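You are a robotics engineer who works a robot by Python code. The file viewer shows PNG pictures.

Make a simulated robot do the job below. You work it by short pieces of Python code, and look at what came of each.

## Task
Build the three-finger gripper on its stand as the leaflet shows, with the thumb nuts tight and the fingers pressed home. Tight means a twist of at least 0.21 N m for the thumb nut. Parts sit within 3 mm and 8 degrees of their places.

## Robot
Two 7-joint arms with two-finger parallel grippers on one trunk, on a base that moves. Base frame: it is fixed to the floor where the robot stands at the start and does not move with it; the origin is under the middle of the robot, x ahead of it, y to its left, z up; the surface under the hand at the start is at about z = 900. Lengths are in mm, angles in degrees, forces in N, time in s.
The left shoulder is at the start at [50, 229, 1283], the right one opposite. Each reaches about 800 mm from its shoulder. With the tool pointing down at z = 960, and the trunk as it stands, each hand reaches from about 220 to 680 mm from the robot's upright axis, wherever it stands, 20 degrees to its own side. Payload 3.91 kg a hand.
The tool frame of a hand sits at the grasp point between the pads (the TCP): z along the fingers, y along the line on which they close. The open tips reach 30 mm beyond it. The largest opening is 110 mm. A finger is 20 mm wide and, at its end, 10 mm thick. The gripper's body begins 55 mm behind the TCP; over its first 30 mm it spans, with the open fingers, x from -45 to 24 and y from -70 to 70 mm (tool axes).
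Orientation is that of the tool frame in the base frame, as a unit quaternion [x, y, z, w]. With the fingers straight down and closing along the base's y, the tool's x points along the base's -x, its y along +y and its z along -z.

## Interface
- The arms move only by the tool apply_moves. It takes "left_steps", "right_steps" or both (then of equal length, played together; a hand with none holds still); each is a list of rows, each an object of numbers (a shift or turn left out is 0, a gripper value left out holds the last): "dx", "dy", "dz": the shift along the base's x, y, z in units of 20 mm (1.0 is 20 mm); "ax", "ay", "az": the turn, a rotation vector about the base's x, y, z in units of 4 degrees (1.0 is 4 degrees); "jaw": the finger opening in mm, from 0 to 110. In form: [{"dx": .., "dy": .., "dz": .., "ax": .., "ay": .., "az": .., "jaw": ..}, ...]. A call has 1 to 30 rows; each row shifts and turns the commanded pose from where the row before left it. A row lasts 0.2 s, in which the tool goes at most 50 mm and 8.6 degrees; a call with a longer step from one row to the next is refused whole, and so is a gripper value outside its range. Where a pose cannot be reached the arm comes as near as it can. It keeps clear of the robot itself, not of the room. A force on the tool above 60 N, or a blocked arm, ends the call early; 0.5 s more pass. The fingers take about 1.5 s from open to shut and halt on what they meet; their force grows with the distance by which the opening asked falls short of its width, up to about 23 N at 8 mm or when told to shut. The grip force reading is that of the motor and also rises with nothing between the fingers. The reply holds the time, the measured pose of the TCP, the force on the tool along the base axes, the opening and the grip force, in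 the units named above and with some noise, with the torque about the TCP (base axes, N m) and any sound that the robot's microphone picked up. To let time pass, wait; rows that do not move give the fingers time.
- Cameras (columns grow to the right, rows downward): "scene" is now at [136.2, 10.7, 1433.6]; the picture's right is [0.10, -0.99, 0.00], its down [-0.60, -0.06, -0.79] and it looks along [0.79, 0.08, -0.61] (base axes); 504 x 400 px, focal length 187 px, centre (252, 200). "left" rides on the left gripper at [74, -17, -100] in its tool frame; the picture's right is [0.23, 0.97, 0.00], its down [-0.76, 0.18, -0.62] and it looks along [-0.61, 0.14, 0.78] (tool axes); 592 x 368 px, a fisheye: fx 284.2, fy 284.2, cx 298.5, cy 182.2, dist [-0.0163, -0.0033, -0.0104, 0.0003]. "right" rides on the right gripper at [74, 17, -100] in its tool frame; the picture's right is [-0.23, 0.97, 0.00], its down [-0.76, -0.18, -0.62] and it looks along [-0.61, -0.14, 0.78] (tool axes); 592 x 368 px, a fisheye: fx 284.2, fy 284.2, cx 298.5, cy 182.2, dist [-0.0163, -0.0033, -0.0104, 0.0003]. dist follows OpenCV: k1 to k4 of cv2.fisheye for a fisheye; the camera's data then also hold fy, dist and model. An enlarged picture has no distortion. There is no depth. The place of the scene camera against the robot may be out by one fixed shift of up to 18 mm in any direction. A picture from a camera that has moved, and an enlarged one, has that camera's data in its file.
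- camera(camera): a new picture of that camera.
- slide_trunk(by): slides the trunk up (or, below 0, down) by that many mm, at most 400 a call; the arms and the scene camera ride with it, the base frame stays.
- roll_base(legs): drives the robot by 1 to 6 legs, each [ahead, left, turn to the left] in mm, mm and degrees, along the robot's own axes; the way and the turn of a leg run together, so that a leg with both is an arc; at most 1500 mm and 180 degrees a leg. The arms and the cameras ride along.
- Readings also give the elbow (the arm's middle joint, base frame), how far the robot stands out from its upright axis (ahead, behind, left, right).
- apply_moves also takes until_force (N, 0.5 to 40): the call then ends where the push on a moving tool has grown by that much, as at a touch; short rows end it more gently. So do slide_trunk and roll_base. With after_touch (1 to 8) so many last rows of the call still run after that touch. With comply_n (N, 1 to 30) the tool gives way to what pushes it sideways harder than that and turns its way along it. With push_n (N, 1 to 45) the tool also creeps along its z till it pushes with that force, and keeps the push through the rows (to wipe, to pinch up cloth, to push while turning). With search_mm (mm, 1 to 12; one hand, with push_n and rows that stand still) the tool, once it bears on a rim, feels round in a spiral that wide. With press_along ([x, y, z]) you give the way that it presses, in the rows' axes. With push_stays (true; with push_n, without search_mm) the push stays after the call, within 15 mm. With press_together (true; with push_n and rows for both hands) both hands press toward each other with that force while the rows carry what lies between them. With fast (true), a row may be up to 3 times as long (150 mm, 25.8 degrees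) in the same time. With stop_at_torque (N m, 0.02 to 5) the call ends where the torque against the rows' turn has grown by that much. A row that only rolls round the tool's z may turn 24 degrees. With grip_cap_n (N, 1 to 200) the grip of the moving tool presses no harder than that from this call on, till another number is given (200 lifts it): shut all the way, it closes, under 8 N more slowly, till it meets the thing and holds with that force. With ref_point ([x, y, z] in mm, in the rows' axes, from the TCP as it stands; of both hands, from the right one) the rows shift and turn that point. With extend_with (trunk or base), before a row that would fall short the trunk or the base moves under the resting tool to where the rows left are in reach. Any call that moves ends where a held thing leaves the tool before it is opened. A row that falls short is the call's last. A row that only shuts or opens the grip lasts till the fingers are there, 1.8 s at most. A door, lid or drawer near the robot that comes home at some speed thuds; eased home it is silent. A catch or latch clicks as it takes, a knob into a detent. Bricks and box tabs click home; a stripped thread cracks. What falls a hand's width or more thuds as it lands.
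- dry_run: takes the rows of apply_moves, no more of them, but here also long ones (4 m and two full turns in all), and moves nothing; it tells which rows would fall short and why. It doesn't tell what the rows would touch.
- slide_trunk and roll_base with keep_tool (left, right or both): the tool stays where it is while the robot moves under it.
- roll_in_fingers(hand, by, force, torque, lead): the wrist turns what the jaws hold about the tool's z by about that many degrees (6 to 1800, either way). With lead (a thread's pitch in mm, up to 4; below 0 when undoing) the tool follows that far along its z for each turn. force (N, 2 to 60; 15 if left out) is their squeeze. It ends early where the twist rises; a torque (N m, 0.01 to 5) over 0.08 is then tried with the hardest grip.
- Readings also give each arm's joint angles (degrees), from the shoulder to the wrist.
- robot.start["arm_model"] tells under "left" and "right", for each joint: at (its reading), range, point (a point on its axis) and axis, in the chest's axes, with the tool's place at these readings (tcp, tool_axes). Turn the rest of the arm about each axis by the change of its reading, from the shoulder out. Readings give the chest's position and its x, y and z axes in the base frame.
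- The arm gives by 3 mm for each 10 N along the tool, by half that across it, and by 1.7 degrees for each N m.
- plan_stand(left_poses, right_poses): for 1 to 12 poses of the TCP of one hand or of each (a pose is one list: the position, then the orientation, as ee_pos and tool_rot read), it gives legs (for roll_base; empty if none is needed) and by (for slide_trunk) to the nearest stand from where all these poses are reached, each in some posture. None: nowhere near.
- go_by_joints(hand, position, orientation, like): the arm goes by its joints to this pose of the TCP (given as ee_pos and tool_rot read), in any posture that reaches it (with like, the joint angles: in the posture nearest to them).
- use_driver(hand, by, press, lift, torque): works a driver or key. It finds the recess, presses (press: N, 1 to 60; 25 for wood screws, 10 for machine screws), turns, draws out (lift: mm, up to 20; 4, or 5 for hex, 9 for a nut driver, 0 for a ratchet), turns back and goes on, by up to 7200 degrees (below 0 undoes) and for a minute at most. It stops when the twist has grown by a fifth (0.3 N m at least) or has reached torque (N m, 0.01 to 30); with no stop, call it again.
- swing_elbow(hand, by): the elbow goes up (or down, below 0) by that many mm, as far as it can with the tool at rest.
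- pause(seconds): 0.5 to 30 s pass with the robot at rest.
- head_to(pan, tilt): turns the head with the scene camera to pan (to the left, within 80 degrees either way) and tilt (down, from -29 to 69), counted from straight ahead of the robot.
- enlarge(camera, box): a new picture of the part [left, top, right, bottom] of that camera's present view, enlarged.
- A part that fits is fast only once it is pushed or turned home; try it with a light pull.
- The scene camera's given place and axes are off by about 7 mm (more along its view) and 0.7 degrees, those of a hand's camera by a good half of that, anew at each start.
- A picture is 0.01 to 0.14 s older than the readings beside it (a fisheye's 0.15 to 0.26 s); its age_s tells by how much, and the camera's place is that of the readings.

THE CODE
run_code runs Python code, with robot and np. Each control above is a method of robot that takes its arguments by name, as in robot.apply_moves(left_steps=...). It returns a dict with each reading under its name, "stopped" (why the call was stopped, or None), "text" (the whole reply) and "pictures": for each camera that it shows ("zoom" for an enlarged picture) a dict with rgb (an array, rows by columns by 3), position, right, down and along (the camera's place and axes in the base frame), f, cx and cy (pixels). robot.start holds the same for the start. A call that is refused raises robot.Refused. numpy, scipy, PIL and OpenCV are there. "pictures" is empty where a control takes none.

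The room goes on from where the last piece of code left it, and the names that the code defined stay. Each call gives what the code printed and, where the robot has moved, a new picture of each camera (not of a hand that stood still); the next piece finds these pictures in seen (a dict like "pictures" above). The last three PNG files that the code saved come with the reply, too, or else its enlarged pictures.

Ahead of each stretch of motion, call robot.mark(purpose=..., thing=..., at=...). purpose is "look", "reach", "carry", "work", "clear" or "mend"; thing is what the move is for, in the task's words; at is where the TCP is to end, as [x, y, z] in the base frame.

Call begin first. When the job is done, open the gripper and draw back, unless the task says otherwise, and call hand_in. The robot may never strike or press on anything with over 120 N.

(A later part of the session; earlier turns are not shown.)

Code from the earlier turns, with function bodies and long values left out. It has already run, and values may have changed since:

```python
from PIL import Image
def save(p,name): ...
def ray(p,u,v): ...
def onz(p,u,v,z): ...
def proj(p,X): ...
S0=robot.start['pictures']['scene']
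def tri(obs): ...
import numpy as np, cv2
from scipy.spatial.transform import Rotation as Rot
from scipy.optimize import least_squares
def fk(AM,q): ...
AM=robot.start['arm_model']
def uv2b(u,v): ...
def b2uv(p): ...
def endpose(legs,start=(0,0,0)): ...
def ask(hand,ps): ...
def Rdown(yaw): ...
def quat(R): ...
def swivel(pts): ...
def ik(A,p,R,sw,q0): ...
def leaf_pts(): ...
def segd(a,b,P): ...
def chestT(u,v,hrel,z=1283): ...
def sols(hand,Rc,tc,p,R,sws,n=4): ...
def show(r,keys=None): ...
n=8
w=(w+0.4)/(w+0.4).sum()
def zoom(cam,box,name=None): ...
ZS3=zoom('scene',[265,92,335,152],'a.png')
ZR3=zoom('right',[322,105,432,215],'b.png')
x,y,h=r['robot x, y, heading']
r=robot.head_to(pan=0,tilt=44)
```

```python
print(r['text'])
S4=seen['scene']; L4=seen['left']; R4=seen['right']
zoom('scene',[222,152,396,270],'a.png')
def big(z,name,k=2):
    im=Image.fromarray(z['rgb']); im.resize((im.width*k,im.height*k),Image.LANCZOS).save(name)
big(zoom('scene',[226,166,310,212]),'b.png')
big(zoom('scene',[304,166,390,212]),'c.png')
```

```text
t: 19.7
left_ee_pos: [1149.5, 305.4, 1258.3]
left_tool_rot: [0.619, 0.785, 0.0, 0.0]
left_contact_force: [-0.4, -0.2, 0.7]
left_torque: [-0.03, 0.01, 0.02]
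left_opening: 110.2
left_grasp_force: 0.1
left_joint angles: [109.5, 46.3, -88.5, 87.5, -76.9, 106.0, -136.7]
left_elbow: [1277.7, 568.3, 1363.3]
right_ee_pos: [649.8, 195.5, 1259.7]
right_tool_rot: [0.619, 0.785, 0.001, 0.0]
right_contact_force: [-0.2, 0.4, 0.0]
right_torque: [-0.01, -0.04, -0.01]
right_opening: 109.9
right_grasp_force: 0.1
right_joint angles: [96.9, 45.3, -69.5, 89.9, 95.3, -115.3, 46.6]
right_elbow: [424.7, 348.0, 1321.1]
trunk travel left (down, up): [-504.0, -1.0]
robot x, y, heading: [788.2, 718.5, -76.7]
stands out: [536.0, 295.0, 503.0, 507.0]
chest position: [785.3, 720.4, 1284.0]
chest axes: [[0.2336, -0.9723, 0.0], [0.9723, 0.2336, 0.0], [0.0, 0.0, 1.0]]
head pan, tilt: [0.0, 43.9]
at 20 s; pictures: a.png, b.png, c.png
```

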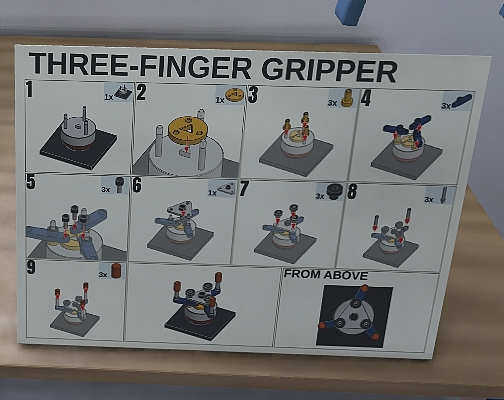

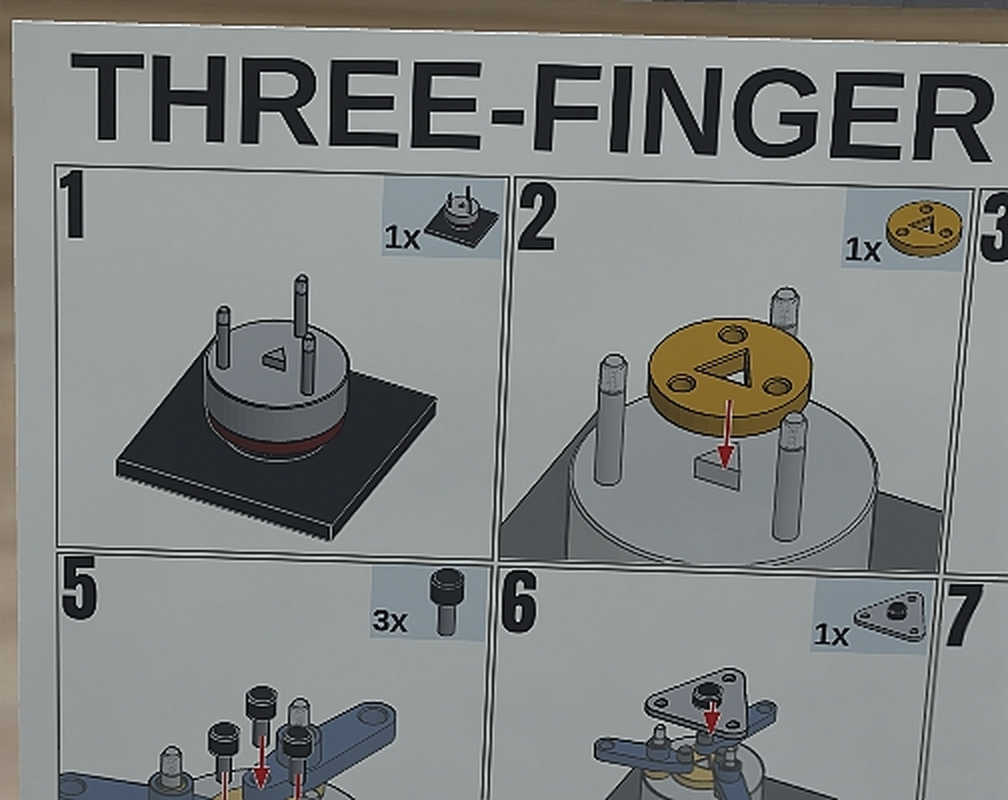

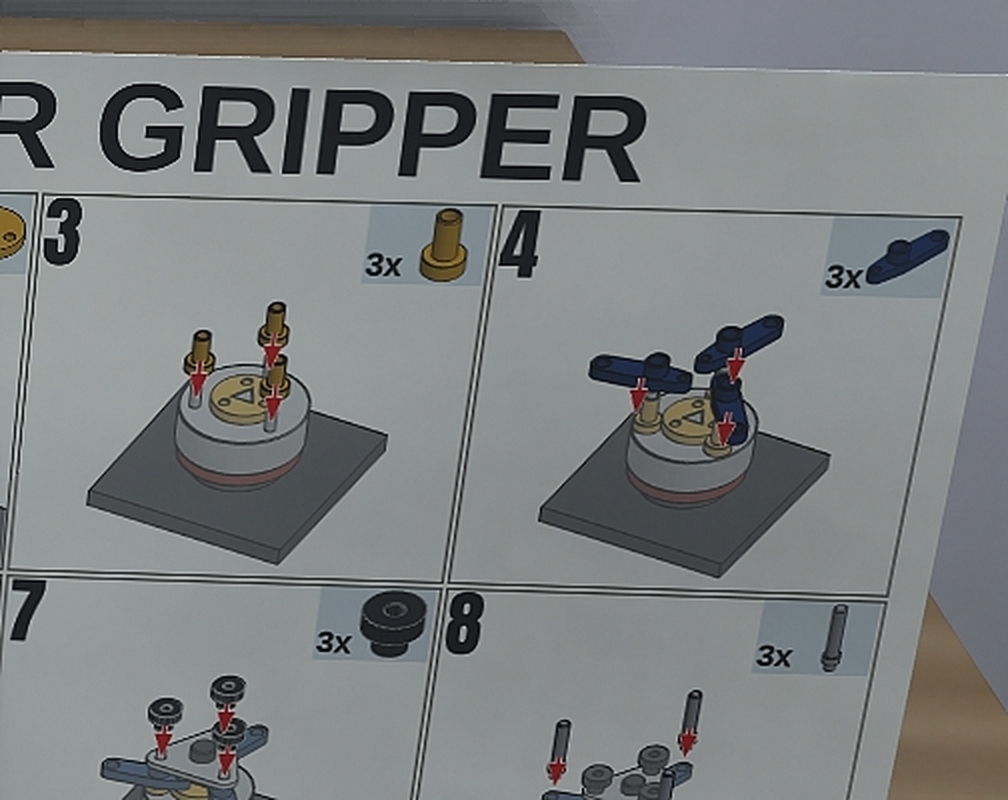

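```python
big(zoom('scene',[226,200,306,264]),'a.png')
big(zoom('scene',[300,202,384,268]),'b.png')
big(zoom('scene',[322,232,368,268]),'c.png')
```

```text
at 20 s; pictures: a.png, b.png, c.png
```

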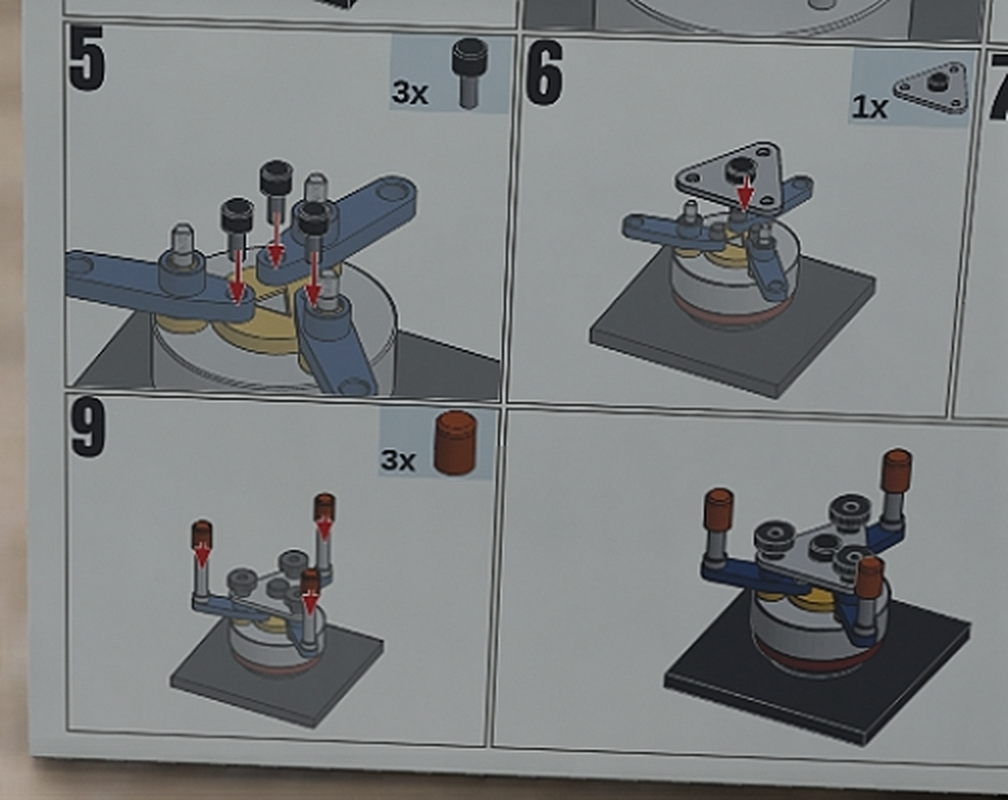

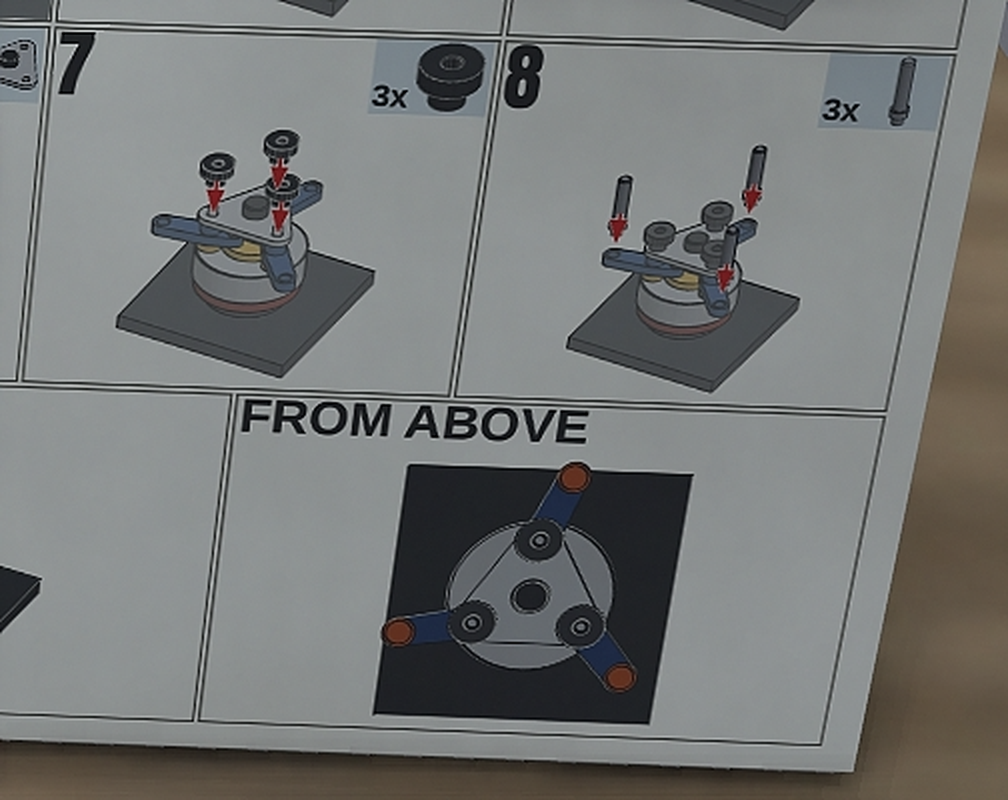

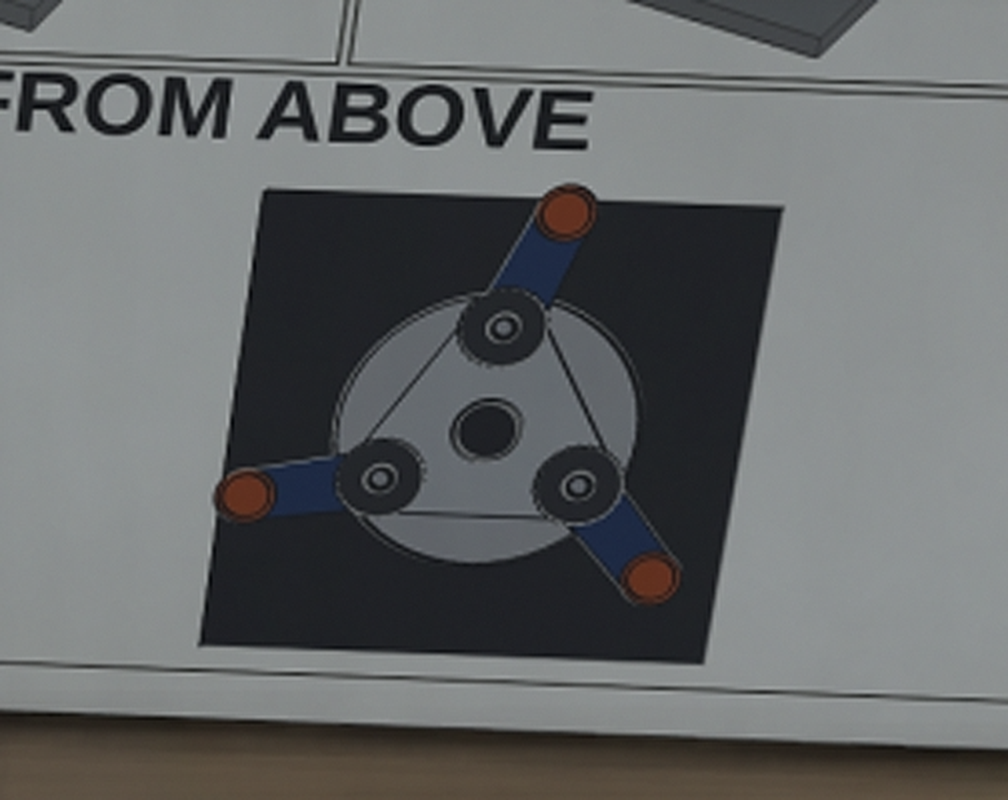

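```python
def rot180(z,name,k=1.5):
    im=Image.fromarray(z['rgb'][::-1,::-1]); im.resize((int(im.width*k),int(im.height*k)),Image.LANCZOS).save(name)
rot180(zoom('right',[205,55,305,150]),'a.png')
rot180(zoom('right',[455,-15,530,50]),'b.png')
rot180(zoom('right',[235,-40,315,30]),'c.png')
```

```text
Traceback (most recent call last):
  File "code15", line 4, in <module>
    rot180(zoom('right',[455,-15,530,50]),'b.png')
           ~~~~^^^^^^^^^^^^^^^^^^^^^^^^^^
  File "code11", line 3, in zoom
    z=robot.enlarge(camera=cam,box=[int(round(b)) for b in box])['pictures']['zoom']
      ~~~~~~~~~~~~~^^^^^^^^^^^^^^^^^^^^^^^^^^^^^^^^^^^^^^^^^^^^^
Refused: -15 is not a number from 0 to 368
at 20 s; pictures: a.png
```

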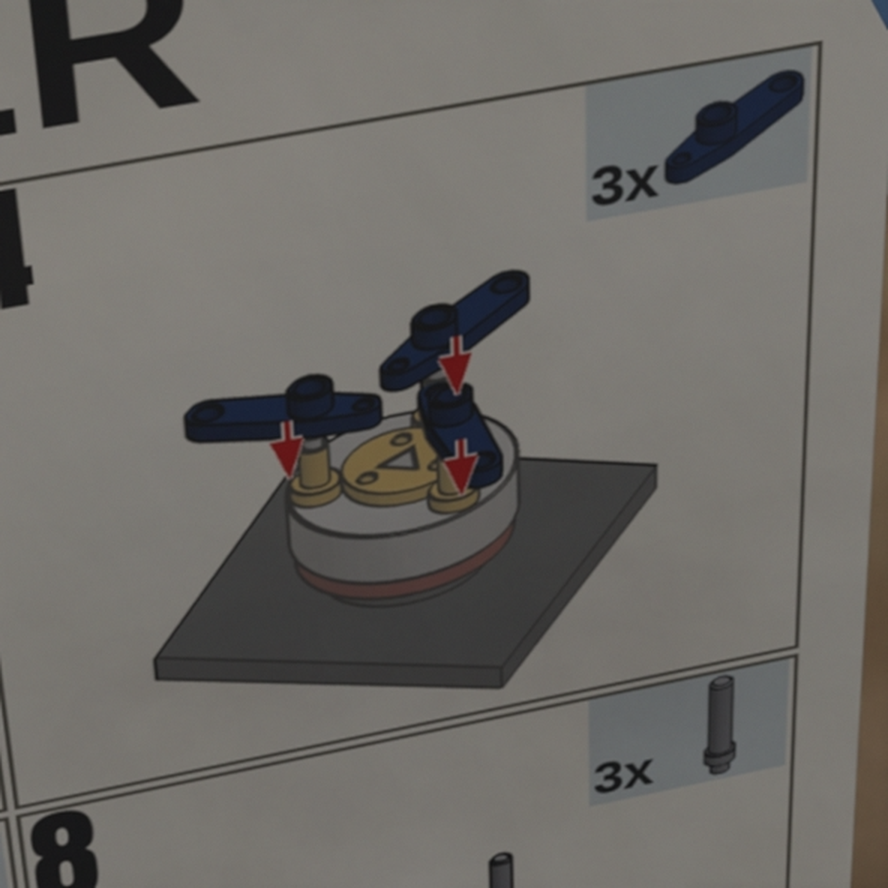

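```python
ZT1=zoom('scene',[105,170,200,250]); big(ZT1,'a.png')
ZT2=zoom('scene',[25,170,125,250]); big(ZT2,'b.png')
ZT3=zoom('left',[255,0,525,225]); big(ZT3,'c.png')
```

```text
at 20 s; pictures: a.png, b.png, c.png
```

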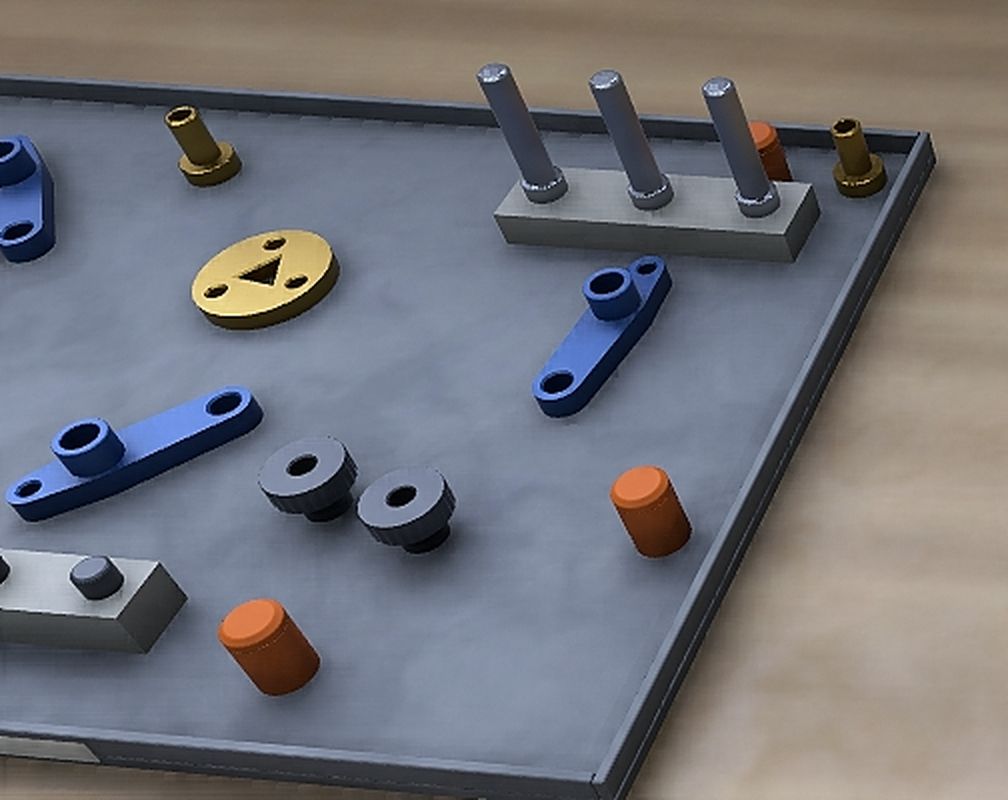

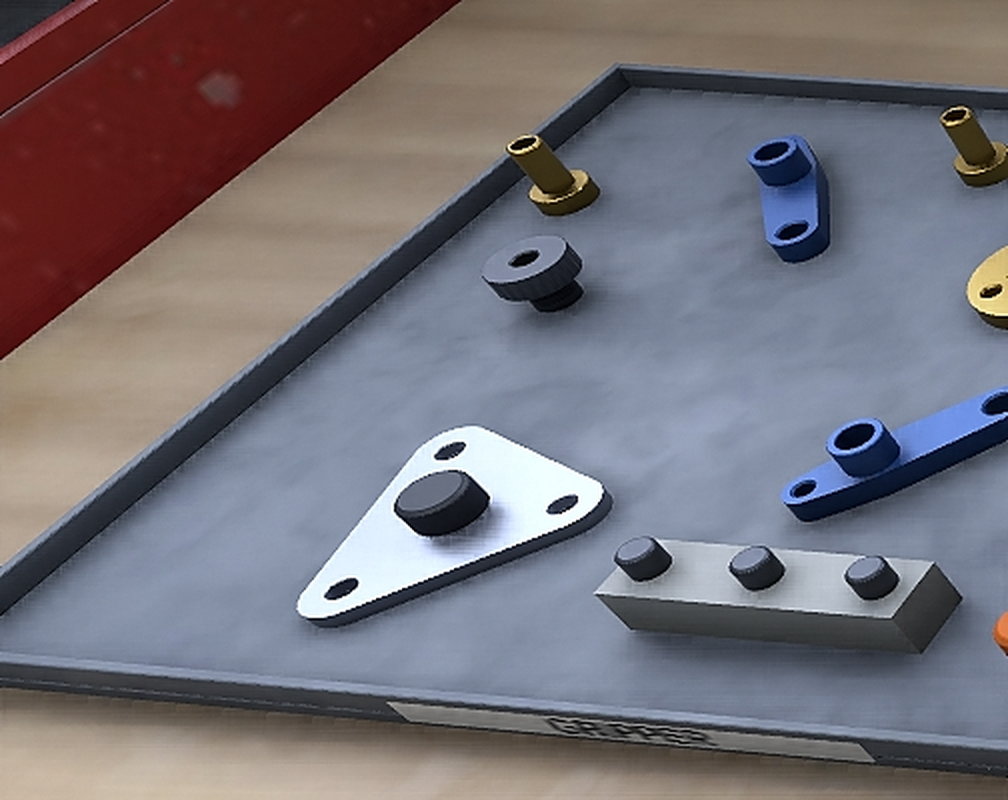

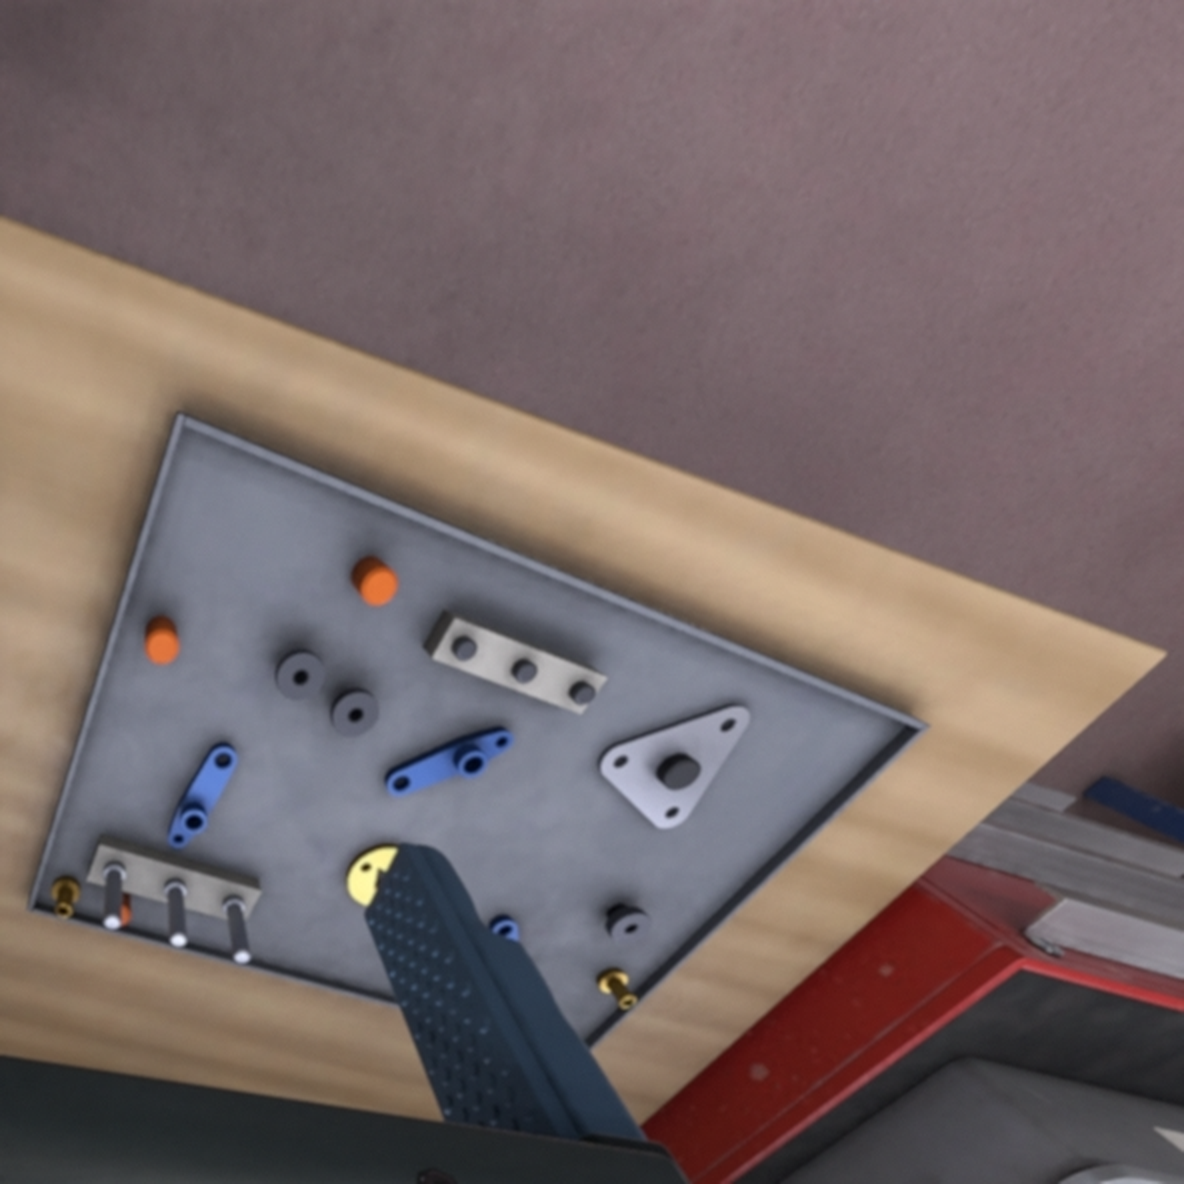

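```python
rot180(zoom('right',[415,35,500,110]),'a.png',1.2)
rot180(zoom('right',[455,0,520,45]),'b.png',1.2)
z=zoom('scene',[322,232,368,268])
src_=np.float32([[263,189],[783,207],[706,663],[199,645]])/2
H=cv2.getPerspectiveTransform(src_,np.float32([[60,60],[700,60],[700,700],[60,700]]))
Image.fromarray(cv2.warpPerspective(z['rgb'],H,(760,760),flags=cv2.INTER_CUBIC)).save('c.png')
def ap(H,p): v=H@np.array([p[0]/2,p[1]/2,1]); return (v[:2]/v[2]-380)/4*np.array([1,-1])
for p in [(486,429),(503,327),(380,478),(579,486),(566,212),(245,495),(651,578)]:
    a=ap(H,p); print(a,np.hypot(*a),np.degrees(np.arctan2(a[1],a[0])))
```

```text
[-0.4 -0.1] 0.3640797043626903 -170.3259679630073
[ 0.  35.5] 35.549036673381664 89.96333209834322
[-31.  -18.5] 36.077881735049814 -149.1159443879324
[ 31.3 -18.9] 36.53550071783686 -31.09761038423467
[13.9 75.7] 76.99915574086144 79.62164985655863
[-72.2 -26.2] 76.8182197529102 -160.0848754009856
[ 58.4 -50.4] 77.13054848385795 -40.82862225781315
at 20 s; pictures: a.png, b.png, c.png
```

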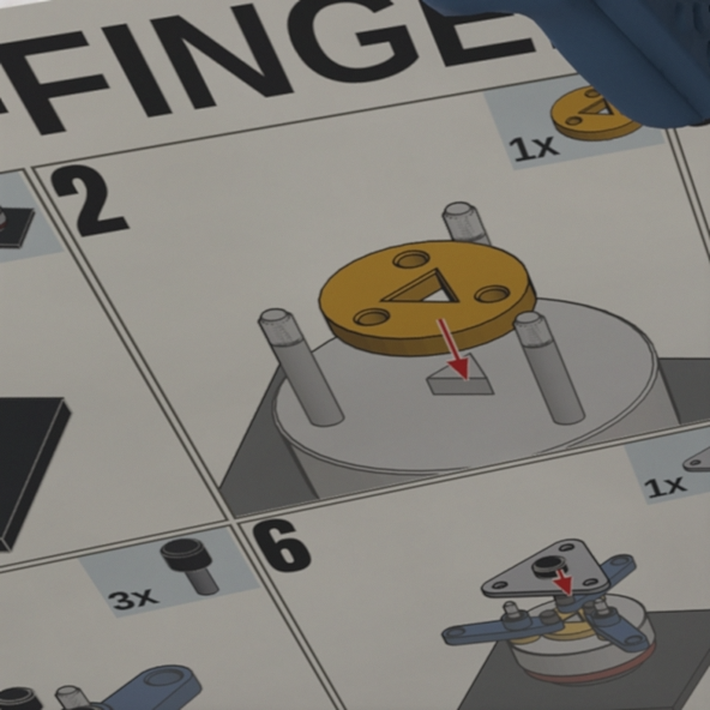

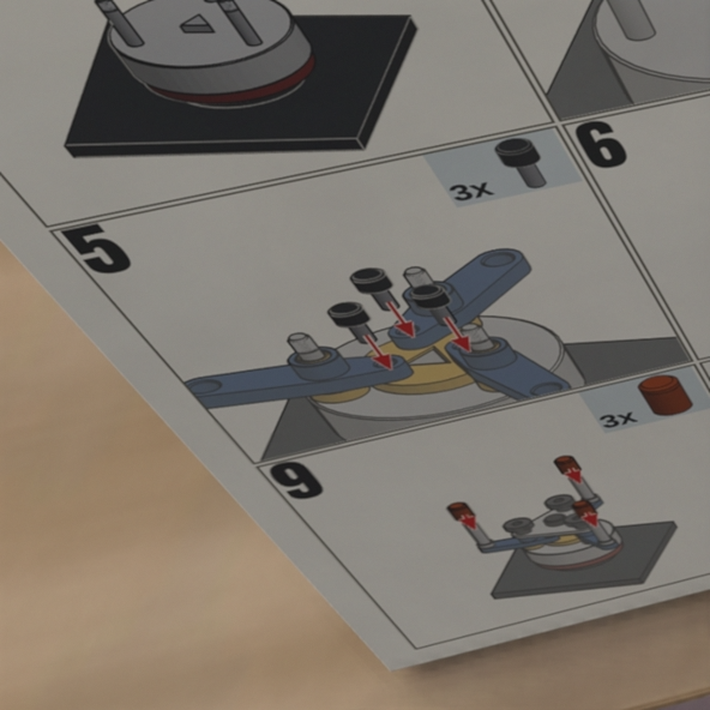

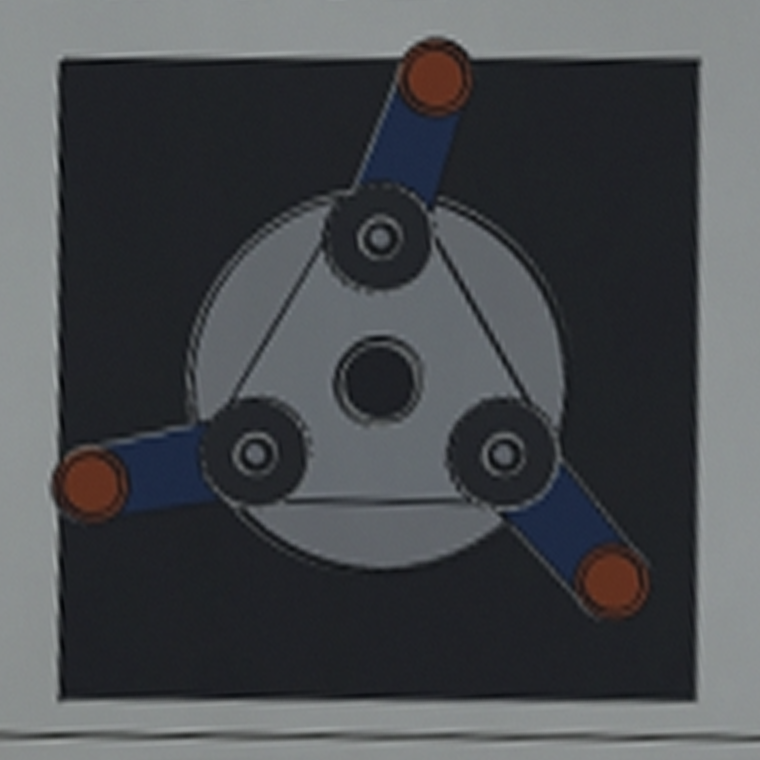

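```python
def T2(z,p,k=2): return (z,(p[0]+.5)/k-.5,(p[1]+.5)/k-.5)
obs={
'capA':[(ZT1,(640,484)),(ZT3,(162,648))],
'capB':[(ZT1,(252,622)),(ZT3,(379,586))],
'capC':[(ZT1,(760,131))],
'nutA':[(ZT1,(401,496)),(ZT3,(301,677))],
'nutB':[(ZT1,(302,465)),(ZT3,(356,714))],
'nutC':[(ZT2,(523,259)),(ZT3,(631,927))],
'armA_boss':[(ZT1,(607,284)),(ZT3,(194,822))],
'armA_long':[(ZT1,(556,383)),(ZT3,(224,759))],
'armA_short':[(ZT1,(647,268)),(ZT3,(179,838))],
'armB_boss':[(ZT1,(81,435)),(ZT3,(473,764))],
'armB_long':[(ZT1,(226,403)),(ZT3,(402,782))],
'armB_short':[(ZT1,(28,488)),(ZT3,(503,741))],
'armC_boss':[(ZT2,(773,154)),(ZT3,(506,930))],
'armC_long':[(ZT2,(792,232))],
'bushA':[(ZT1,(845,124)),(ZT3,(64,909))],
'bushB':[(ZT1,(179,114))],
'bushC':[(ZT2,(524,144)),(ZT3,(628,1002))],
'finA':[(ZT1,(717,85)),(ZT3,(112,921))],
'finB':[(ZT1,(604,78)),(ZT3,(179,939))],
'finC':[(ZT1,(492,71)),(ZT3,(242,957))],
'pinA':[(ZT2,(868,569)),(ZT3,(464,649))],
'pinB':[(ZT2,(752,560)),(ZT3,(526,671))],
'pinC':[(ZT2,(636,550)),(ZT3,(584,693))],
'cov_knob':[(ZT2,(434,490)),(ZT3,(682,772))],
'cov_h1':[(ZT2,(341,588)),(ZT3,(728,724))],
'cov_h2':[(ZT2,(562,504)),(ZT3,(621,762))],
'cov_h3':[(ZT2,(450,450)),(ZT3,(672,812))],
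'disc_h':[(ZT1,(296,282)),(ZT3,(366,867))],
'disc':[(ZT1,(262,272))],
'tray_nl':[(ZT1,(598,785)),(ZT3,(181,415))],
'tray_nr':[(ZT1,(926,133)),(ZT3,(30,908))],
}
zg=dict(capC=928,armC_long=911,bushB=930,disc=911)
PT={}
for k,o in obs.items():
    if len(o)>1: X,e=tri([T2(*a) for a in o])
    else: X,e=onz(*T2(*o[0]),zg[k]),None
    PT[k]=X; print(k,X,b2uv(X),e)
print('leaflet')
for a,b in [((227,156),(598,128)),((392,161),(209,177))]:
    X,e=tri([(S4,*a),(R4,*b)]);print(X,b2uv(X),e)
X,e=tri([(S4,227,156),(L4,83,132)]);print(X,b2uv(X),e)
for uv in [(229,259),(372,266),(428,277),(100,265)]: print(b2uv(onz(S4,*uv,900)))
print('stand')
for a,b in [((250,117),(375,317)),((342,71),(217,438)),((222,40),(399,464)),((232,201),(336,236)),((317,155),(193,353)),((205,125),(360,378))]:
    X,e=tri([(ZS3,*a),(ZR3,*b)]);print(X,b2uv(X),e)
```

```text
capA [1186.3  267.2  949.4] [ 807.8 -143.4] [1.5, 1.5]
capB [1271.4  344.6  948.9] [906.3 -84. ] [2.7, 2.7]
capC [1262.8   67.8  928. ] [ 844.2 -354. ] None
nutA [1263.3  287.2  945.3] [ 887.2 -138.7] [2.2, 2.2]
nutB [1302.7  284.2  946.9] [ 925.3 -149.4] [2.3, 2.3]
nutC [1563.7  248.2  952. ] [1174.3 -235.4] [4.0, 4.0]
armA_boss [1254.1  181.8  947.2] [ 857.7 -240.4] [1.4, 1.4]
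armA_long [1252.9  222.4  935.7] [ 864.4 -200.3] [1.5, 1.5]
armA_short [1254.5  161.4  936.3] [ 854.2 -260.5] [0.8, 0.8]
armB_boss [1383.1  291.   948.2] [1005.5 -158.4] [2.8, 2.8]
armB_long [1358.8  259.4  937.2] [ 975.5 -184.6] [2.0, 2.0]
armB_short [1396.9  307.7  935.7] [1022.3 -144.6] [2.8, 2.8]
armC_boss [1427.1  233.6 1017.1] [1037.5 -223.2] [1.7, 1.7]
armC_long [1541.3  180.7  911. ] [1139.3 -297.2] None
bushA [1204.7   89.3  958.6] [ 791.3 -321.5] [0.7, 0.7]
bushB [1506.7  117.1  930. ] [1093.  -352.9] None
bushC [1608.3  200.9  960.8] [1208.9 -290.5] [3.8, 3.8]
finA [1224.2  126.6 1003. ] [ 817.7 -288.7] [0.2, 0.2]
finB [1266.1  133.3 1003.9] [ 860.1 -290.3] [0.4, 0.4]
finC [1307.3  139.7 1005.1] [ 901.8 -292. ] [1.1, 1.1]
pinA [1330.3  340.5  952.6] [963.3 -99.5] [3.2, 3.2]
pinB [1368.1  346.5  953. ] [1001.5 -101. ] [3.1, 3.1]
pinC [1405.4  352.1  953.9] [1039.2 -102.7] [3.6, 3.6]
cov_knob [1501.9  343.   945.6] [1132.1 -130.4] [3.8, 3.8]
cov_h1 [1514.5  375.7  930.2] [1150.9 -100.7] [4.1, 4.1]
cov_h2 [1476.5  329.6  930.1] [1104.6 -138.6] [3.7, 3.7]
cov_h3 [1532.7  319.9  932. ] [1157.9 -159.1] [3.9, 3.9]
disc_h [1377.4  199.4  937.4] [ 982.1 -247. ] [2.2, 2.2]
disc [1426.6  177.9  911. ] [1026.2 -277.7] None
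tray_nl [1148.2  361.2  928.8] [788.7 -43.8] [2.4, 2.4]
tray_nr [1188.    63.1  936.2] [ 769.8 -344. ] [1.2, 1.2]
leaflet
[ 967.9  222.6 1193.7] [ 584.9 -144.8] [5.7, 5.7]
[ 574.1  130.5 1174.7] [ 180.7 -158.6] [0.7, 0.7]
[ 976.7  201.5 1171.2] [ 589.4 -167.2] [2.5, 2.5]
[589.  -31.5]
[164.1 -26.1]
[19.7  0.9]
[968.8   3.1]
stand
[ 655.4   16.7 1028.8] [ 238.4 -286. ] [1.9, 1.9]
[ 691.5  -32.7 1029. ] [ 264.2 -341.5] [2.1, 2.1]
[ 714.5   23.6 1030.5] [ 297.7 -290.8] [1.9, 1.9]
[654.2  16.4 983.7] [ 237.1 -286.1] [2.5, 2.5]
[691.3 -32.4 983.2] [ 264.1 -341.2] [2.3, 2.3]
[714.5  23.5 984.2] [ 297.7 -290.9] [2.1, 2.1]
at 20 s; pictures: none, as the robot has not moved
```

```python
def toolR(r,h='left'): return Rot.from_quat(r[h+'_tool_rot']).as_matrix()
def drawpts(z,P,name,col=(255,0,0),k=1,im=None,rad=2):
    im=cv2.resize(z['rgb'],None,fx=k,fy=k,interpolation=cv2.INTER_CUBIC) if im is None else im
    for u,v in proj(z,P):
        if abs(u)<3000 and abs(v)<3000: cv2.circle(im,(int(round(((u+.5)*k-.5)*16)),int(round(((v+.5)*k-.5)*16))),rad*16,col,-1,cv2.LINE_AA,4)
    if name: Image.fromarray(im).save(name)
    return im
ZF1=zoom('left',[110,95,230,215]); ZF2=zoom('left',[360,135,480,255])
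print({a:b for a,b in ZF1.items() if a!='rgb'})
Rl=toolR(r); pl=np.array(r['left_ee_pos'])
np.set_printoptions(precision=3)
for z in (L4,ZF1): print(Rl.T@(z['position']-pl),Rl.T@z['right'],Rl.T@z['down'],Rl.T@z['along'])
np.set_printoptions(precision=1)
P=[pl+Rl@[x,y,zz] for x in(-10,10) for y in(-65,-55,55,65) for zz in (30,0,-30)]
drawpts(ZF1,P,'a.png');drawpts(ZF2,P,'b.png')
for uv in [(0,216),(600,432),(1166,653)]: print(b2uv(onz(*T2(ZT3,uv),900)))
```

```text
{'position': array([1115.9,  374.3, 1358.2]), 'right': array([ 0.9,  0.4, -0. ]), 'down': array([ 0.4, -0.7,  0.6]), 'along': array([ 0.3, -0.6, -0.8]), 'f': 1018.6, 'cx': 843.1, 'cy': 420.3, 'age_s': 0.213}
[ 74.836 -16.606 -99.9  ] [0.229 0.974 0.   ] [-0.761  0.179 -0.623] [-0.607  0.142  0.782]
[ 74.836 -16.606 -99.9  ] [0.229 0.974 0.   ] [-0.761  0.179 -0.623] [-0.607  0.142  0.782]
[689.8   0.7]
[996.2   3.3]
[1393.8   -0.9]
at 20 s; pictures: a.png, b.png
```

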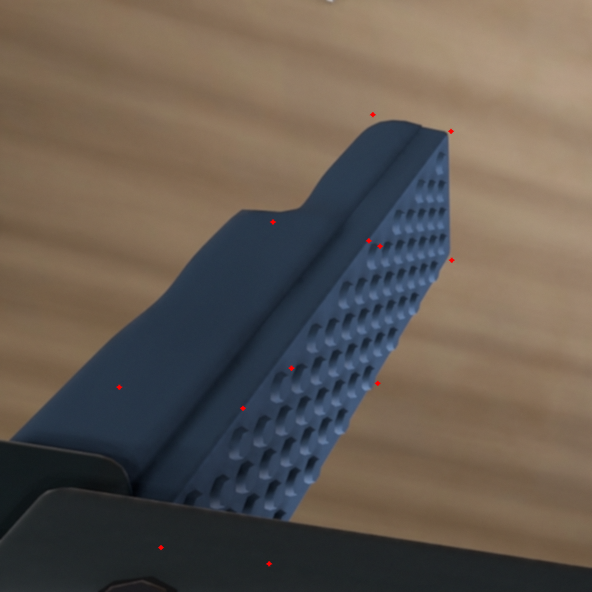

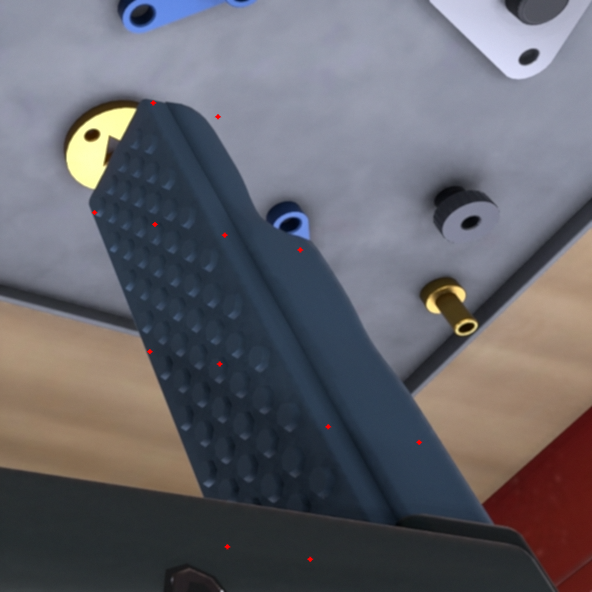

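```python
def adj(p,t,w):
    q=dict(p); Rw=Rot.from_rotvec(np.radians(w)).as_matrix()
    q['position']=np.array(p['position'])+t
    for k in('right','down','along'): q[k]=Rw@np.array(p[k])
    return q
keys=[k for k,o in obs.items() if len(o)>1 and k!='armC_boss']
zpri=dict(armA_long=911,armA_short=911,armB_long=911,armB_short=911,disc_h=911,cov_h1=908,cov_h2=908,cov_h3=908)
def res(x):
    out=[]
    for k in keys:
        o=obs[k]
        a=T2(*o[0]);b=T2(*o[1])
        X,e=tri([(adj(a[0],x[:3],x[3:]),a[1],a[2]),b])
        oa,da=ray(adj(a[0],x[:3],x[3:]),a[1],a[2]);ob,db=ray(*b)
        n=np.cross(da,db);n/=np.linalg.norm(n)
        out.append((oa-ob)@n/1.0)
        if k in zpri: out.append((X[2]-zpri[k])/4)
    return np.r_[out,x[:3]/12,x[3:]/0.6]
s=least_squares(res,np.zeros(6));print(s.x,s.fun)
SC=s.x
zg=dict(capC=927,armC_long=911,bushB=935,disc=911,armC_boss=921)
for k,o in obs.items():
    a=T2(*o[0]); a=(adj(a[0],SC[:3],SC[3:]),a[1],a[2])
    if k in keys: X,e=tri([a,T2(*o[1])])
    else: X=onz(*a,zg[k])
    PT[k]=X; print(k,X,b2uv(X))
for a,b in [((392,161),(R4,209,177)),((227,156),(L4,83,132))]:
    X,e=tri([(adj(S4,SC[:3],SC[3:]),*a),b]);print('leaflet top',X,b2uv(X),e)
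big(zoom('scene',[0,60,300,200]),'a.png')
```

```text
[-6.9 -3.4 -4.3  0.4  0.2  0.1] [-0.1 -0.2  0.  -0.2  0.5  0.8  0.   0.1  0.1 -0.3 -0.4 -1.   0.2 -0.7  0.4 -0.7 -0.   0.5  0.1  0.8  0.3 -0.3  0.2 -0.3  0.3  0.4  0.1 -0.2  0.1
  0.1  0.4 -0.7  0.6 -0.9 -0.6 -0.3 -0.4  0.7  0.3  0.1]
capA [1188.9  260.5  929.1] [ 809.1 -150.5]
capB [1276.9  341.   929.6] [911.  -88.6]
capC [1247.7   77.2  927. ] [ 831.1 -341.8]
nutA [1269.7  280.8  923.6] [ 892.2 -146.3]
nutB [1311.4  277.2  924.2] [ 932.5 -157.9]
nutC [1590.   237.3  924.3] [1198.1 -251.2]
armA_boss [1262.1  168.9  921.7] [ 863.1 -254.6]
armA_long [1259.9  212.3  911.5] [ 869.4 -211.6]
armA_short [1262.8  147.3  909.9] [ 859.6 -275.9]
armB_boss [1396.2  283.9  924.6] [1016.9 -167.8]
armB_long [1371.6  250.5  911.9] [ 986.4 -195.9]
armB_short [1409.8  301.7  912.5] [1033.8 -153. ]
armC_boss [1551.5  158.9  921. ] [1145.1 -320.6]
armC_long [1520.3  189.3  911. ] [1120.3 -284.7]
bushA [1210.5   71.7  933.2] [ 793.6 -339.9]
bushB [1478.6  132.1  935. ] [1068.3 -332.8]
bushC [1642.8  185.   929.5] [1239.6 -312.8]
finA [1231.6  109.6  978.6] [ 821.7 -306.8]
finB [1277.1  115.   977.5] [ 867.4 -310.4]
finC [1322.3  120.2  976.9] [ 912.7 -314. ]
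pinA [1338.7  336.5  932.4] [ 970.8 -105.1]
pinB [1378.   342.6  932.7] [1010.5 -106.7]
pinC [1416.8  348.4  933.6] [1049.7 -108.5]
cov_knob [1517.7  338.8  924.2] [1146.9 -137.6]
cov_h1 [1529.2  373.1  909.8] [1164.8 -106.1]
cov_h2 [1492.3  324.6  907.3] [1119.1 -146.5]
cov_h3 [1551.5  314.3  908.6] [1175.2 -168.1]
disc_h [1394.2  185.6  908.2] [ 996.  -263.9]
disc [1408.   186.2  911. ] [1009.6 -266. ]
tray_nl [1148.2  358.9  911.8] [788.3 -46.1]
tray_nr [1192.7   45.   910.6] [ 770.9 -362.6]
leaflet top [ 568.6  125.8 1167. ] [ 174.4 -162.1] [2.0, 2.0]
leaflet top [ 971.   194.7 1161.8] [ 582.5 -172.7] [1.2, 1.2]
at 20 s; pictures: a.png
```

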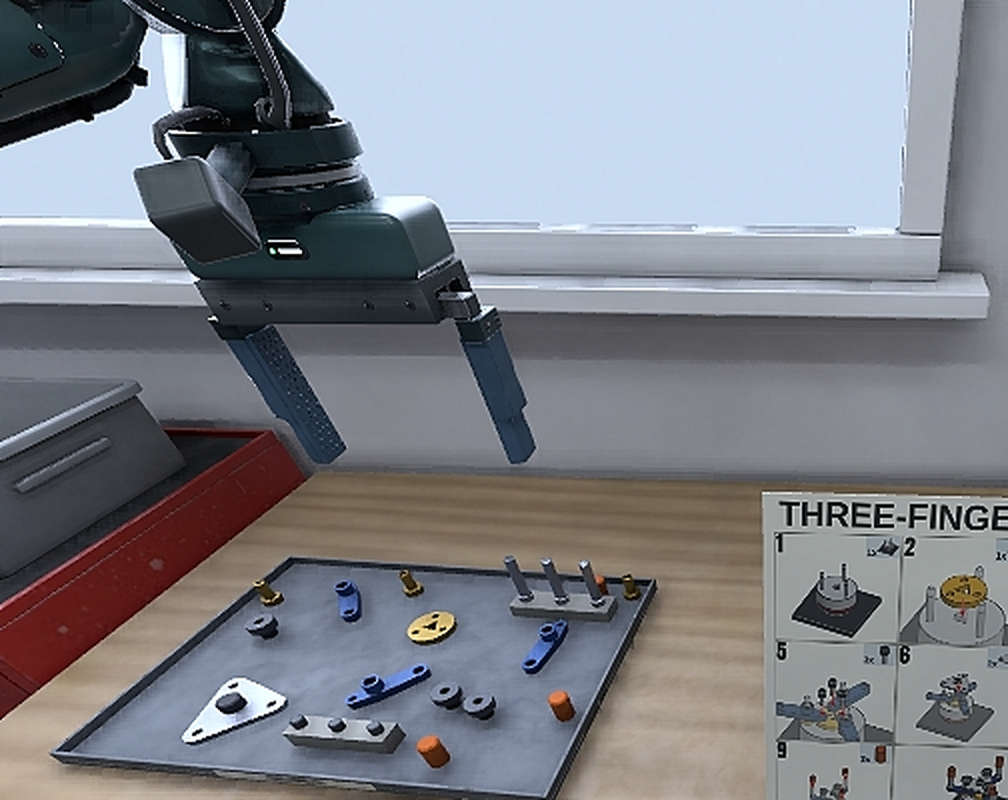

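```python
S4a=adj(S4,SC[:3],SC[3:])
X,e=tri([(S4a,294,98),(S0,337,139)]);print('sill',X,b2uv(X),e)
X,e=tri([(S4a,294,105),(S0,337,146)]);print('sill low',X,b2uv(X),e)
X,e=tri([(S4a,82,138),(S0,283,122)]);print('cart',X,b2uv(X),e)
def leaf_pts():
    P=[]
    for u in np.linspace(165,588,22):
        for t in np.linspace(0,1,10):
            P.append(list(uv2b(u,-22-152*t))+[900+264*t])
    return np.array(P)
LP=leaf_pts()
def jac(A,q):
    P,R,pts,axs=fk(A,q)
    return P,R,pts,np.array([np.r_[np.cross(a,P-p),a*300] for p,a in zip(pts,axs)]).T
def simpath(A,q,Rc,tc,poses):
    q=np.array(q,float);out=[]
    lo=np.array(A['range'])[:,0];hi=np.array(A['range'])[:,1]
    for p,R in poses:
        pc=Rc.T@(np.array(p)-tc);Rr=Rc.T@R
        for it in range(40):
            P,RR,pts,J=jac(A,q)
            e=np.r_[pc-P,Rot.from_matrix(Rr@RR.T).as_rotvec()*300]
            if np.linalg.norm(e)<.05:break
            e*=min(1,10/np.linalg.norm(e))
            q=np.clip(q+np.degrees(J.T@np.linalg.solve(J@J.T+25*np.eye(6),e)),lo,hi)
        W=pts@Rc.T+tc
        out.append((q.copy(),W,min(segd(W[1],W[3],LP)-58,segd(W[3],W[5],LP)-50),np.linalg.norm(pc-P)))
    return out
def B(u,v,z): return np.r_[uv2b(u,v),z]
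def Rb(cam): return Rdown(cam+180+11.2)   # cam: bench azimuth of the side on which the hand camera sits
Rc,tc=chestT(460,320,-138)
q,e,pts=ik(AM['left'],Rc.T@(B(280,-310,1100)-tc),Rc.T@Rb(270),-70,[100,45,-100,70,-80,70,60]);print(q,e,b2uv(Rc@pts[1]+tc))
poses=[(B(280,-310,z),Rb(270)) for z in (1100,1000,1100)]+[(B(u,-310,1100),Rb(270)) for u in np.linspace(340,800,5)]+[(B(800,-340,940),Rb(270)),(B(1017,-168,935),Rb(270)),(B(911,-89,940),Rb(270))]
for (p,_),o in zip(poses,simpath(AM['left'],q,Rc,tc,poses)): print(b2uv(p),p[2],o[0],'elbow',b2uv(o[1][3]),round(o[1][3][2]),'cl',round(o[2]),round(o[3],1))
```

```text
sill [ 837.3 -229.4 1194.9] [ 369.  -562.8] [2.3, 2.3]
sill low [ 833.8 -234.9 1169. ] [ 364.5 -567.5] [3.5, 3.5]
cart [1872.2  -88.4  977.7] [1411.6 -625.5] [3.7, 3.7]
[ 107.1   45.3 -118.5   71.3  -73.2   79.    69.3] 1.3519481529099415e-12 [576.1 116.4]
[ 280. -310.] 1100.0 [ 107.1   45.3 -118.5   71.3  -73.2   79.    69.3] elbow [ 549.7 -187.6] 1342 cl 114 0.0
[ 280. -310.] 1000.0 [  96.2   43.3 -120.4   68.3  -75.3   67.8   68.8] elbow [ 533.8 -191. ] 1299 cl 61 0.0
[ 280. -310.] 1100.0 [ 107.1   45.3 -118.5   71.3  -73.2   79.    69.3] elbow [ 549.7 -187.6] 1342 cl 114 0.0
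[ 340. -310.] 1100.0 [ 111.1   56.1 -120.5   81.8  -76.5   79.3   69.2] elbow [ 609.6 -187. ] 1341 cl 114 0.0
[ 455. -310.] 1100.0 [ 118.7   76.7 -122.9   94.6  -84.    84.7   63.7] elbow [ 714.3 -160. ] 1316 cl 100 0.0
[ 570. -310.] 1100.0 [ 124.3   96.6 -119.6   99.   -93.    95.1   51.3] elbow [ 790.7 -107.5] 1264 cl 96 0.0
[ 685. -310.] 1100.0 [ 124.8  111.1 -110.2   95.4 -100.9  103.5   33.2] elbow [828.7 -54.4] 1224 cl 135 0.0
[ 800. -310.] 1100.0 [ 122.2  117.9 -100.5   83.5 -107.1  106.2   12.6] elbow [844.5 -23.1] 1212 cl 199 0.0
[ 800. -340.] 940.0 [ 132.7  114.4 -135.8   67.  -103.    78.5    8.6] elbow [824.7 -47.3] 1194 cl 175 0.0
[1017. -168.] 935.0 [ 113.2  138.5 -109.7   60.1 -103.3   78.3  -26. ] elbow [871.1  86.7] 1190 cl 241 0.0
[911. -89.] 940.0 [ 102.7  147.  -112.7  101.8 -105.8   75.2   -3.7] elbow [879.3 141.3] 1220 cl 228 82.1
at 20 s; pictures: none, as the robot has not moved
```

```python
def leg_to(cur,tgt):
    x,y,h=cur; th=np.radians((tgt[2]-h+180)%360-180); hr=np.radians(h)
    d=np.array([[np.cos(hr),np.sin(hr)],[-np.sin(hr),np.cos(hr)]])@(np.array(tgt[:2])-[x,y])
    if abs(th)>1e-4:
        V=np.array([[np.sin(th)/th,-(1-np.cos(th))/th],[(1-np.cos(th))/th,np.sin(th)/th]]); d=np.linalg.solve(V,d)
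    return [float(d[0]),float(d[1]),float(np.degrees(th))]
def brief(r):
    p=np.array(r['left_ee_pos']);R=toolR(r)
    cam=(np.degrees(np.arctan2(R[1,0],R[0,0]))-11.2)%360
    x,y,h=r['robot x, y, heading']
    print(f"t{r['t']} tcp {p} uv {b2uv(p)} cam {cam:.1f} tilt {np.degrees(R[:2,2]).round(2)} F {r['left_contact_force']} T {r['left_torque']} open {r['left_opening']} grip {r['left_grasp_force']}")
    print('  q',r['left_joint angles'],'elbow',b2uv(r['left_elbow']),r['left_elbow'][2],'base',b2uv((x,y)),round(h-11.2,1),'chest',r['chest position'],'stopped',r['stopped'])
    known=('t:','left_','right_','trunk travel','robot x','stands out','chest ','head pan','left joints allow','right joints allow')
    ex=[l for l in r['text'].split('\n') if not l.startswith(known)]
    if ex: print('  >>',ex)
leg=leg_to(r['robot x, y, heading'],list(uv2b(492,322))+[-140+11.2]);print(leg)
robot.mark(purpose='reach',thing='brass disc',at=list(B(284,-190,1258)))
r=robot.roll_base(legs=[leg]);brief(r)
```

```text
[57.100052234424915, 10.676968590190096, -52.10000000000001]
t22.6 tcp [ 679.5  122.3 1258.3] uv [ 282.5 -187.1] cam 40.3 tilt [ 0.1 -0.1] F [0.5, -0.7, 0.4] T [0.03, 0.03, 0.0] open 110.2 grip 0.0
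  q [109.5, 46.3, -88.5, 87.5, -76.9, 106.1, -136.7] elbow [ 570.6 -182.2] 1361.4 base [488.4 325.4] -139.7 chest [782.9, 665.2, 1283.4] stopped None
at 23 s; pictures: scene, right, left
```

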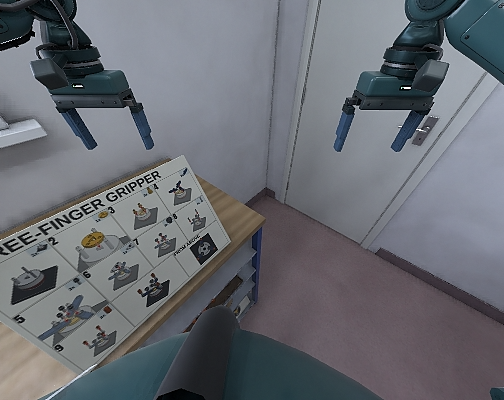

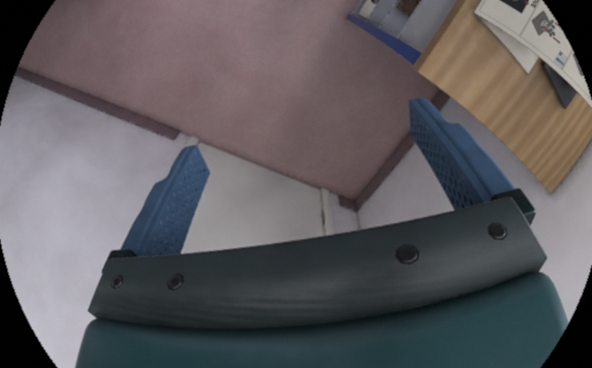

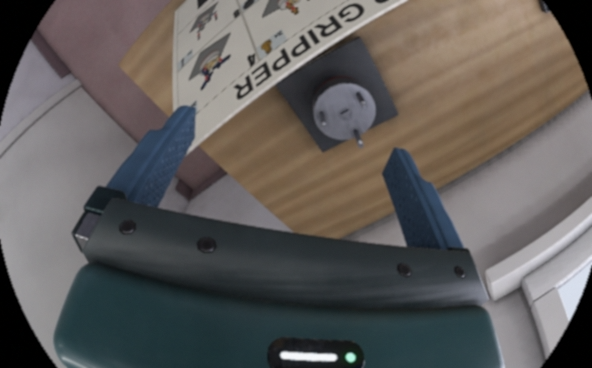

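```python
RA=r
ZA=zoom('left',[305,72,385,152]); big(ZA,'a.png',2)
ZA2=zoom('left',[270,30,410,170],'b.png')
print({a:b for a,b in ZA.items() if a!='rgb'})
print(seen['left']['position'],r['left_ee_pos'])
```

```text
{'position': array([ 712.8,  189.2, 1358.3]), 'right': array([ 0.9, -0.4,  0. ]), 'down': array([-0.3, -0.7,  0.6]), 'along': array([-0.3, -0.6, -0.8]), 'f': 1862.3, 'cx': -35.9, 'cy': 790.6, 'age_s': 0.217}
[ 712.8  189.2 1358.3] [679.5, 122.3, 1258.3]
at 23 s; pictures: a.png, b.png
```

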